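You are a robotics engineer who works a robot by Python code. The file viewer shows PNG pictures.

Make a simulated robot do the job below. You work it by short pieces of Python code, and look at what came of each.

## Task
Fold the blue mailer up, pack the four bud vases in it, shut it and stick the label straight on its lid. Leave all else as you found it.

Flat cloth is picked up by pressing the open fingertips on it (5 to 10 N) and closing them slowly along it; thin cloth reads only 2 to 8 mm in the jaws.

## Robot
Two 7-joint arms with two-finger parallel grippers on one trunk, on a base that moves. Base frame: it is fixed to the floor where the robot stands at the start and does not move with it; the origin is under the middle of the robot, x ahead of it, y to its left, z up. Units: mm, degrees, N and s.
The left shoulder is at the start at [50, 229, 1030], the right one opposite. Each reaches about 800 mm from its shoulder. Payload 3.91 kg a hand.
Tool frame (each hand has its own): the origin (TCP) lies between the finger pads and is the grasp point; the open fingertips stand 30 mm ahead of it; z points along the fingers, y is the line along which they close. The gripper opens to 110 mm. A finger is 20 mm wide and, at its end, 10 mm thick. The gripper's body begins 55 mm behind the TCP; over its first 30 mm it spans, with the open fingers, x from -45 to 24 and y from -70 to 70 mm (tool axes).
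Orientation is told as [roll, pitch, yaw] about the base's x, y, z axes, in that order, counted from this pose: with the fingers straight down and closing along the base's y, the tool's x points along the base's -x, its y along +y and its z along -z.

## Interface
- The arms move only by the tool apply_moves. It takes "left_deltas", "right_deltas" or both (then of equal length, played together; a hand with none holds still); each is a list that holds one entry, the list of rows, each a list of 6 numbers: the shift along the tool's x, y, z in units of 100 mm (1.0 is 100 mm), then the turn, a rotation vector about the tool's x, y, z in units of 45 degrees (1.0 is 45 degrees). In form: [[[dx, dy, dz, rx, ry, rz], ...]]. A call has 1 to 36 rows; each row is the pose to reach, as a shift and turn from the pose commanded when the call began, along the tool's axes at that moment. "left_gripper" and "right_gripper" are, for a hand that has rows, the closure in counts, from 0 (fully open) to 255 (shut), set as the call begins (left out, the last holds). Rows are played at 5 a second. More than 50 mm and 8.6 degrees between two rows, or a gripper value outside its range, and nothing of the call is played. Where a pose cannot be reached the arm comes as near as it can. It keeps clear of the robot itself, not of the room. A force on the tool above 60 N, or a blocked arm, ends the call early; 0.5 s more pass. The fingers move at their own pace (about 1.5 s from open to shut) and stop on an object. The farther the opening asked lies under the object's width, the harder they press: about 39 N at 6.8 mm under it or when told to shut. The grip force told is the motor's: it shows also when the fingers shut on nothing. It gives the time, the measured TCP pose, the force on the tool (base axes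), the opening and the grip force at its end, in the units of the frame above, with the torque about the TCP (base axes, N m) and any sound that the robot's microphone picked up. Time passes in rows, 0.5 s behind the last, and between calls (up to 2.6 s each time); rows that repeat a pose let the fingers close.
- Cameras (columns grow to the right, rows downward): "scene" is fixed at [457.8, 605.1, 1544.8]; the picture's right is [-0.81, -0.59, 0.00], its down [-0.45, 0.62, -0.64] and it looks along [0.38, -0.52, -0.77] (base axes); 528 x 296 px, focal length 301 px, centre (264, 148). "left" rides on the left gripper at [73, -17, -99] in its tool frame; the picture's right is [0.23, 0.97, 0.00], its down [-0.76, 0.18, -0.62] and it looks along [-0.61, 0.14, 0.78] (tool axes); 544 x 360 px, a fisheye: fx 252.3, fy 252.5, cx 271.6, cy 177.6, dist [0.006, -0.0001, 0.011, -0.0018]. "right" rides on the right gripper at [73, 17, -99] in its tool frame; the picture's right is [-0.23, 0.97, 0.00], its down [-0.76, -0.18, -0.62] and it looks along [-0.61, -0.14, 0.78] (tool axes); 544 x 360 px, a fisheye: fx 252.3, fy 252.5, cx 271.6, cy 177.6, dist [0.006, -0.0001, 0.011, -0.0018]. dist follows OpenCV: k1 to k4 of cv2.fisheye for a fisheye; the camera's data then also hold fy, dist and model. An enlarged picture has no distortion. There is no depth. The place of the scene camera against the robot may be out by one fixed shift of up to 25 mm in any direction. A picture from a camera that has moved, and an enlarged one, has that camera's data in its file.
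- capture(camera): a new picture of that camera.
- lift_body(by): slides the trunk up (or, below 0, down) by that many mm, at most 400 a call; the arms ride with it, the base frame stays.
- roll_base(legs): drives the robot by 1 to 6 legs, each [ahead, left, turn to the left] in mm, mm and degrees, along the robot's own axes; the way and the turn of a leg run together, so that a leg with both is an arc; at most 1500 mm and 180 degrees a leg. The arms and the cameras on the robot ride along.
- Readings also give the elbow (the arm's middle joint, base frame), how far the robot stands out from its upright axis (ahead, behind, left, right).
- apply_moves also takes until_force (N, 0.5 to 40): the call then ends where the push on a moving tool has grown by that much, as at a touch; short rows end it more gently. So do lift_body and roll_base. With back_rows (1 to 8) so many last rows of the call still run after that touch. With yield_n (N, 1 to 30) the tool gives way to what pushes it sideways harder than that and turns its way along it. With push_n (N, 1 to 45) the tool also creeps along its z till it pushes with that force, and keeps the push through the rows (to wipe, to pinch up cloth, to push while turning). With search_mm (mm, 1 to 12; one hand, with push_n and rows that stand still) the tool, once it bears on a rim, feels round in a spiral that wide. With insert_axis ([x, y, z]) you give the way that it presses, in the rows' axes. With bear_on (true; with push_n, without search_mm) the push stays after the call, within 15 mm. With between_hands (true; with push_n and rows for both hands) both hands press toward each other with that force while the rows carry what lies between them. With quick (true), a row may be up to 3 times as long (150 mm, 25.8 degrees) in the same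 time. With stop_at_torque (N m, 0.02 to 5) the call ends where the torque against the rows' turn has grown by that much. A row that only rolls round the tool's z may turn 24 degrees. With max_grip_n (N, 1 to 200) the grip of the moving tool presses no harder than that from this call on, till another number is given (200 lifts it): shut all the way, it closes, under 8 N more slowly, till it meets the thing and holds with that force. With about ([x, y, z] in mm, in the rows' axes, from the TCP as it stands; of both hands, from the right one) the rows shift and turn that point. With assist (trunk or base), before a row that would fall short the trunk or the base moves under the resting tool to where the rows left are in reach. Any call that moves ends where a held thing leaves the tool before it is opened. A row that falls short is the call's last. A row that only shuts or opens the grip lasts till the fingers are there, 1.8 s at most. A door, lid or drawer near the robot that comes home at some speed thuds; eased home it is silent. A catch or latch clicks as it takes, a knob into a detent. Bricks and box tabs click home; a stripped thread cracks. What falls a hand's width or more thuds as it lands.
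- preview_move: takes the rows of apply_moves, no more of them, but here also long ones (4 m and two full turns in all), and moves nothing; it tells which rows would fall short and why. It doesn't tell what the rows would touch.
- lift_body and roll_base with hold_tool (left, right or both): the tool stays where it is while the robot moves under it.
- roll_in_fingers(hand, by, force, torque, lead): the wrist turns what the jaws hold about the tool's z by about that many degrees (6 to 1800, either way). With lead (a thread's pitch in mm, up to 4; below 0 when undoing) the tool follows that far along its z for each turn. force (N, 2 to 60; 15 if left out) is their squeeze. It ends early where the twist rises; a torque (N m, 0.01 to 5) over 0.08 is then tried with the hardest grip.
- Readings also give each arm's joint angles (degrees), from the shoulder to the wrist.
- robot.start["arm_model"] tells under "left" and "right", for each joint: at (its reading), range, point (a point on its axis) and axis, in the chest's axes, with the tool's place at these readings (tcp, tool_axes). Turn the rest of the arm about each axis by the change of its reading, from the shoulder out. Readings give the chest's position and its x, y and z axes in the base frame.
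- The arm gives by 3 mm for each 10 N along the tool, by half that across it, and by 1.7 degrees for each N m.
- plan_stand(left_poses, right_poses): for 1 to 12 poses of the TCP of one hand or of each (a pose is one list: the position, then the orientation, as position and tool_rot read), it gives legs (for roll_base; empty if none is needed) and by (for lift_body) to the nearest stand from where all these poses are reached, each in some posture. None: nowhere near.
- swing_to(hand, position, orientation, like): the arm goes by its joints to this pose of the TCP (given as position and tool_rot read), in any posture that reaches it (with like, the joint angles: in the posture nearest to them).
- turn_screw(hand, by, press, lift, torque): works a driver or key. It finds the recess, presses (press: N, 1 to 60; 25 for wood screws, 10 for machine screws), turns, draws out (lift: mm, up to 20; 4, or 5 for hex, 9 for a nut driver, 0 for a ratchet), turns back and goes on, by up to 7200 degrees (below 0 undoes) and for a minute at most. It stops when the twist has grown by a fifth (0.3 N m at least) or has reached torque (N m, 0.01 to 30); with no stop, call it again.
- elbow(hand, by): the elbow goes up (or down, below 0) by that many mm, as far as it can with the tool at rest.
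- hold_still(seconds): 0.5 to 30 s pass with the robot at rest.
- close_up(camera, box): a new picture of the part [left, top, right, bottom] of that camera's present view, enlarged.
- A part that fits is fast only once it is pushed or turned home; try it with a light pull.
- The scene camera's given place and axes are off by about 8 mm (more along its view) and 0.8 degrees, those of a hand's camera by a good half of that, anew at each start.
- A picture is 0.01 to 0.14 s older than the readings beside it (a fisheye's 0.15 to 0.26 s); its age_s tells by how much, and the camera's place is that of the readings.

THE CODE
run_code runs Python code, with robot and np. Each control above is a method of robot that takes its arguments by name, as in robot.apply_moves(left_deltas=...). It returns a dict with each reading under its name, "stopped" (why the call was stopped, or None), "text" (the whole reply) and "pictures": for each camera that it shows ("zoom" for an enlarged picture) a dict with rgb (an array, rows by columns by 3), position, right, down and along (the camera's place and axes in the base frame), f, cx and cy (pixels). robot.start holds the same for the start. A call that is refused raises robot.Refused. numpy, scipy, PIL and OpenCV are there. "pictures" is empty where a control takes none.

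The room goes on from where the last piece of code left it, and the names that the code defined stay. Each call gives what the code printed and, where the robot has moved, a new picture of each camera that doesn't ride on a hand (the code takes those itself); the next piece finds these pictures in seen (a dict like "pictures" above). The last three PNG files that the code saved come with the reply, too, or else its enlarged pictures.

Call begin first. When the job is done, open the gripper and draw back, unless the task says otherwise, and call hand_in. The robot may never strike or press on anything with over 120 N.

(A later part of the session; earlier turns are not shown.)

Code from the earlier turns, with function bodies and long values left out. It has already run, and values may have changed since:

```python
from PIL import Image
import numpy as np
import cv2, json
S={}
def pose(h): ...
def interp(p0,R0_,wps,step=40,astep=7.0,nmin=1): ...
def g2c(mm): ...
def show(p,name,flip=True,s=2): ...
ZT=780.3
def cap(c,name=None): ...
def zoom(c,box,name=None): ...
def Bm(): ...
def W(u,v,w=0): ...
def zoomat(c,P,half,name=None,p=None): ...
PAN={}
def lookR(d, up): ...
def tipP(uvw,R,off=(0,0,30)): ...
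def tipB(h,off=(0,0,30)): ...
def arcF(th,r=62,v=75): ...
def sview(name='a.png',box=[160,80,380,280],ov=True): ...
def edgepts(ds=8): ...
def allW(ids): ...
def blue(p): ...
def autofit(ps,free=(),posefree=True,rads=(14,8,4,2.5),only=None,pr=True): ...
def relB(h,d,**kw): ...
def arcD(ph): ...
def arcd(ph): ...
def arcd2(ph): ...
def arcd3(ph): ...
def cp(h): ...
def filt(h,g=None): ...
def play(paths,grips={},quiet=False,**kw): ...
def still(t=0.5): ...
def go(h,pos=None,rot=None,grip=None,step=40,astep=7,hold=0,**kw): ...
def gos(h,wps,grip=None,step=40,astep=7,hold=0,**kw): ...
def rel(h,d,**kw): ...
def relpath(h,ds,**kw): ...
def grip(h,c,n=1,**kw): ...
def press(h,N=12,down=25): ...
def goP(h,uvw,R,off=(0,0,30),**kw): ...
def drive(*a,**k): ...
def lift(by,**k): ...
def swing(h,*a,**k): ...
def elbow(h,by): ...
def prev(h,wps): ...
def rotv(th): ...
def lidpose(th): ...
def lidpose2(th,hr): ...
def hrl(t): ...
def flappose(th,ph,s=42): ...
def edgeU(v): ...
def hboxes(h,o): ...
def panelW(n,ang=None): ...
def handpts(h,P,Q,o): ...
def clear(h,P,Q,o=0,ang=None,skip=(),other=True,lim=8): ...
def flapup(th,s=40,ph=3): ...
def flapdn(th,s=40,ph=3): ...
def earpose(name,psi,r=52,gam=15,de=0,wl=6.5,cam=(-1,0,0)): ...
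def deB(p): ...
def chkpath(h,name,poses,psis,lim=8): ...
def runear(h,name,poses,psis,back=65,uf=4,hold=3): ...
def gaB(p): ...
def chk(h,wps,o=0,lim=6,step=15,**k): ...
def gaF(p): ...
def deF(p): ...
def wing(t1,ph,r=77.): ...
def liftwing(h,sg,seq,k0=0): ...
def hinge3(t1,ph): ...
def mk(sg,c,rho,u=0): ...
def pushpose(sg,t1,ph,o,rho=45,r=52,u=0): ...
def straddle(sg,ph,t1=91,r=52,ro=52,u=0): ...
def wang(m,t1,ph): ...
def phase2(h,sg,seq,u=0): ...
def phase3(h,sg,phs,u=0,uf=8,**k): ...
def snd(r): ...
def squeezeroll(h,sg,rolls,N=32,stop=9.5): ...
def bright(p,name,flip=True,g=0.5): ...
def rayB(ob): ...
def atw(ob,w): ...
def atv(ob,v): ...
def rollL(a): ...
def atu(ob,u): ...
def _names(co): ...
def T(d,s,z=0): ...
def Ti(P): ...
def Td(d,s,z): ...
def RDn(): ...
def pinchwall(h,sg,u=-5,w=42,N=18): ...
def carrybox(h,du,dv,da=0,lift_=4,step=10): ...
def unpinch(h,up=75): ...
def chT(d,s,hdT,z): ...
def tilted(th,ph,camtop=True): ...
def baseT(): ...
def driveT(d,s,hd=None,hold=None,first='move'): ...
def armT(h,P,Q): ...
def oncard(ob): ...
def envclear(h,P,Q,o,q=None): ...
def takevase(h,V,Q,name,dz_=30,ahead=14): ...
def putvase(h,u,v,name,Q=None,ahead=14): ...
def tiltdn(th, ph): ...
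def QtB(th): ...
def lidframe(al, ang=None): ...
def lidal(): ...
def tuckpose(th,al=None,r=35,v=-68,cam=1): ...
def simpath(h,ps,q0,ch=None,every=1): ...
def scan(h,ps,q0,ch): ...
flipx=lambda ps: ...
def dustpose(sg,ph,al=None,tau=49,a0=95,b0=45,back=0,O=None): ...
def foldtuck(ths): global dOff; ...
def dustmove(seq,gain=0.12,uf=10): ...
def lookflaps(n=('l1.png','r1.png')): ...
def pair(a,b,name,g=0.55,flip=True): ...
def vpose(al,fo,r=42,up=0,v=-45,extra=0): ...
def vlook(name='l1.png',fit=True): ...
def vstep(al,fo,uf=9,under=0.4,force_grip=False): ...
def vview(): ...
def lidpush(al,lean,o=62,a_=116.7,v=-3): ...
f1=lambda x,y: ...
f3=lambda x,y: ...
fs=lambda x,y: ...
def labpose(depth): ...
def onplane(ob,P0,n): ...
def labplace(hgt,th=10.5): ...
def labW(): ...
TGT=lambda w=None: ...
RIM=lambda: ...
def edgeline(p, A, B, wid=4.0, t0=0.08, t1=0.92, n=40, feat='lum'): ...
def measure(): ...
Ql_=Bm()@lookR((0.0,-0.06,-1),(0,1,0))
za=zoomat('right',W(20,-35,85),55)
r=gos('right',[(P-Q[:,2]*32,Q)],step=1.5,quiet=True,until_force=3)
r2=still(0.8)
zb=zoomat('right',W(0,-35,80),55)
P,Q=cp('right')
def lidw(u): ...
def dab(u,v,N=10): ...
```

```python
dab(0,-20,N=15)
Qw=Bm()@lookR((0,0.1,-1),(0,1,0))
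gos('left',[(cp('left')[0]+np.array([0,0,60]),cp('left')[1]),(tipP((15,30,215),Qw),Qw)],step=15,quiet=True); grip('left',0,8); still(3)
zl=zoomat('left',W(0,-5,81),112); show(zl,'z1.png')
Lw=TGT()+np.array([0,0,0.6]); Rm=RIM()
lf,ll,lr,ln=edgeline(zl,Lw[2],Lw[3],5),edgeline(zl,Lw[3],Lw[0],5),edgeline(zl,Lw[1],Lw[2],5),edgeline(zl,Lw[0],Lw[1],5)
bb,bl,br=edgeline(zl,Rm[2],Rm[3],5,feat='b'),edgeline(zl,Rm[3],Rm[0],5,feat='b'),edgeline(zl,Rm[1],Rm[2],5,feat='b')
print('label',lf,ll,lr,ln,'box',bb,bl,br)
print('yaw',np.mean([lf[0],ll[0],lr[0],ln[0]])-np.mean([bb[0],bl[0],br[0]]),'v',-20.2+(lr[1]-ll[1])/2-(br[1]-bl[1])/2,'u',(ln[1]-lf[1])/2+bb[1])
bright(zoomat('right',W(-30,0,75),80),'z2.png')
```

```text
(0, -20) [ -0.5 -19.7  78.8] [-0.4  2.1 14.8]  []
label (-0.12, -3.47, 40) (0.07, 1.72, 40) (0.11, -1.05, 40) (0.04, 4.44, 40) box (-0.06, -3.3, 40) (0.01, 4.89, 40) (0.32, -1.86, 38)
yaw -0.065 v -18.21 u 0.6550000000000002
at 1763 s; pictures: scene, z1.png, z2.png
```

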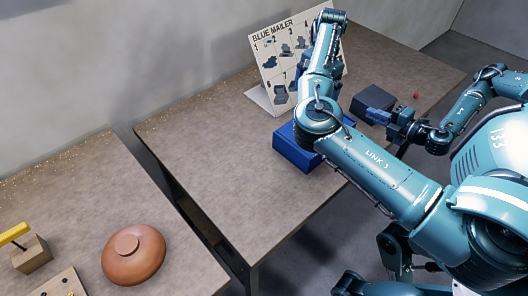

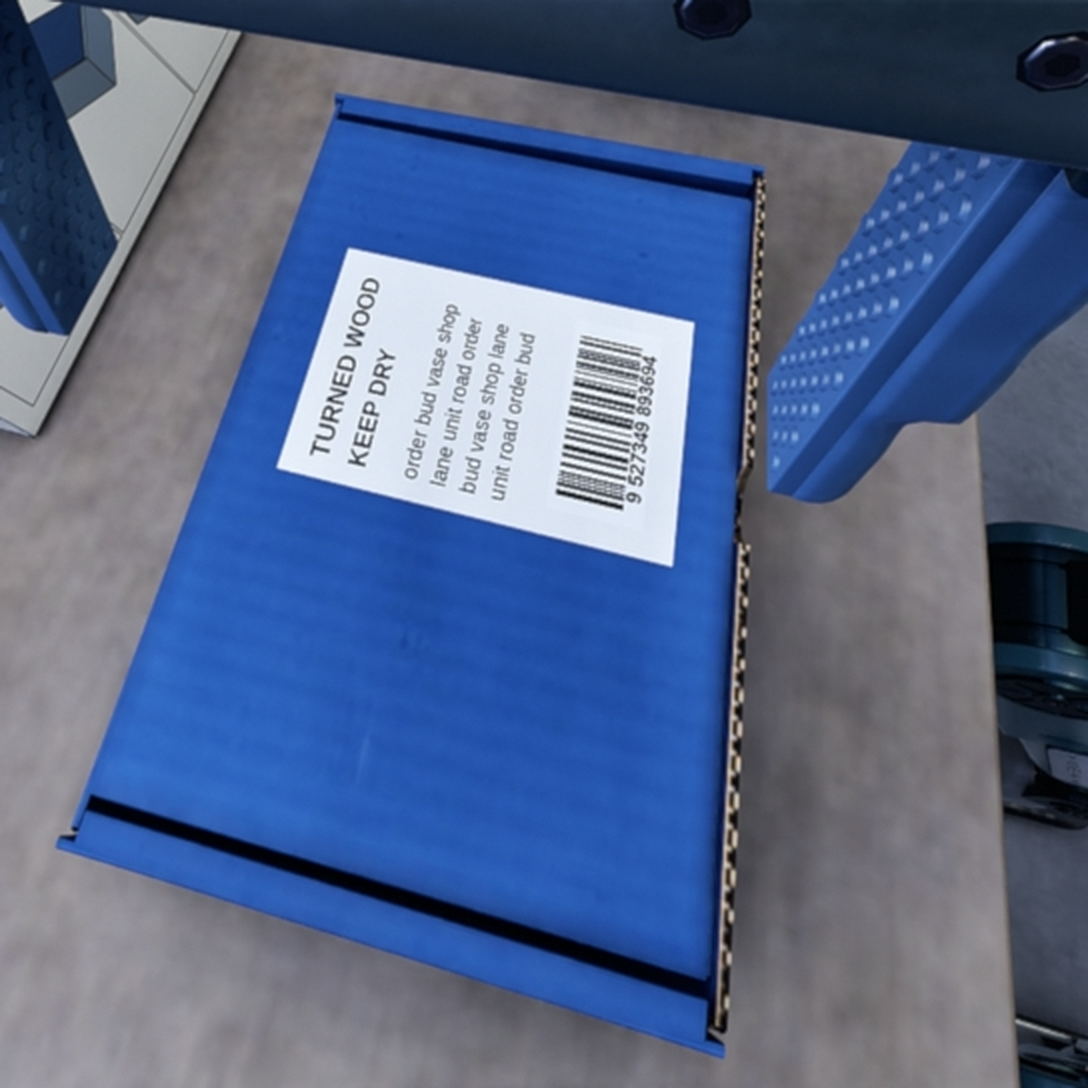

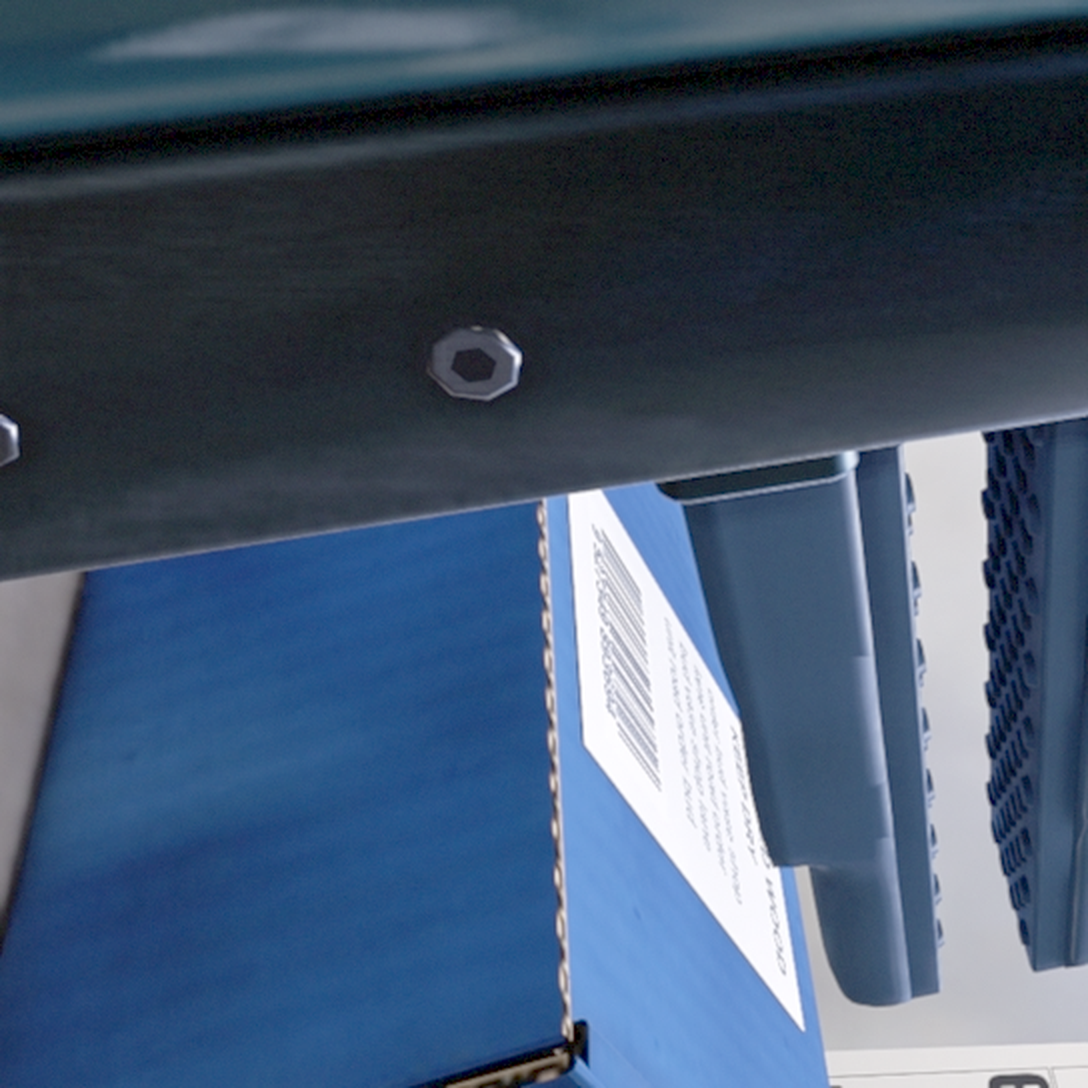

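```python
gos('left',[(W(-20,150,270),Bm()@lookR((0,-0.2,-1),(0,1,0)))],step=25,quiet=True)
driveT(-620,20,None)
grip('right',0,9); r=still(25); print(snd(r),S['left_opening'],S['right_opening'],Ti(pose('left')[0]),Ti(pose('right')[0]))
sc=cap('scene'); s0=robot.start['pictures']['scene']['rgb']
Image.fromarray(np.vstack([cv2.resize(np.asarray(x).astype(np.uint8),None,fx=2,fy=2,interpolation=cv2.INTER_CUBIC) for x in (s0,sc['rgb'])])).save('z1.png')
zoom('scene',[255,85,385,190],'z2.png');
```

```text
baseT [-610.75   26.48    2.  ] None [] chest z 1150.7
   left T [-121.94  171.98 1046.6 ] elbow [-310.43  422.03 1133.7 ] [85, 34, -68, 90, 92, -100, -33] 109.7
   right T [-209.07 -111.38  918.9 ] elbow [-381.96 -415.71 1006.3 ] [50, 48, -101, 135, -39, -90, 8] 8.1
[] 109.7 110.1 [-119.44  172.69 1045.  ] [-207.27 -111.15  916.7 ]
at 1795 s; pictures: scene, z1.png, z2.png
```

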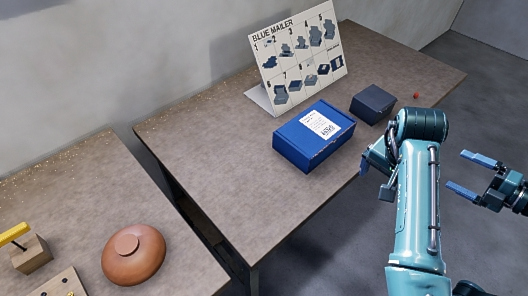

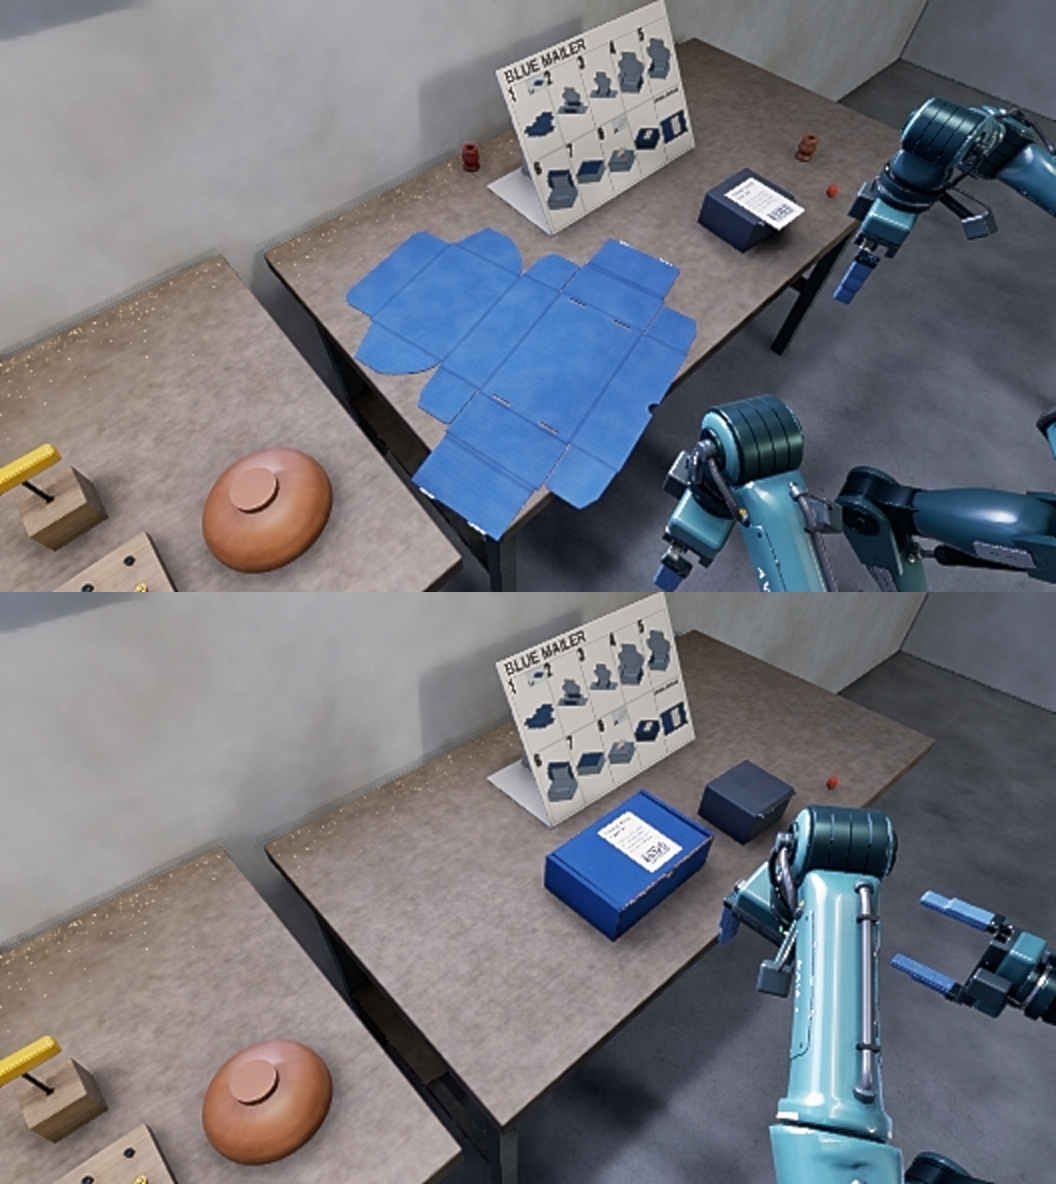

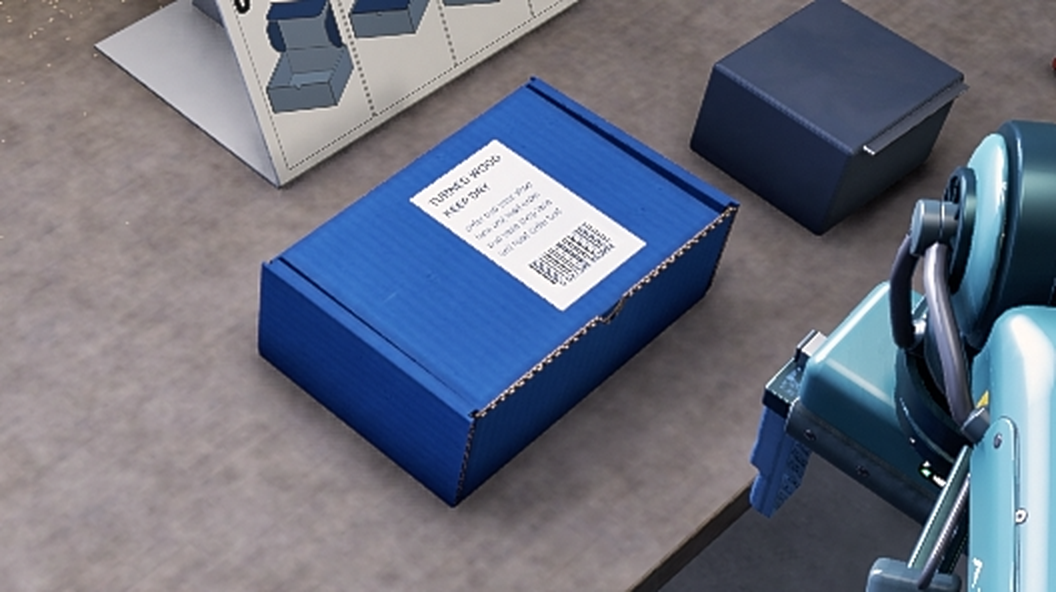

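Request:
hand_in()

```text
Handed in.
```

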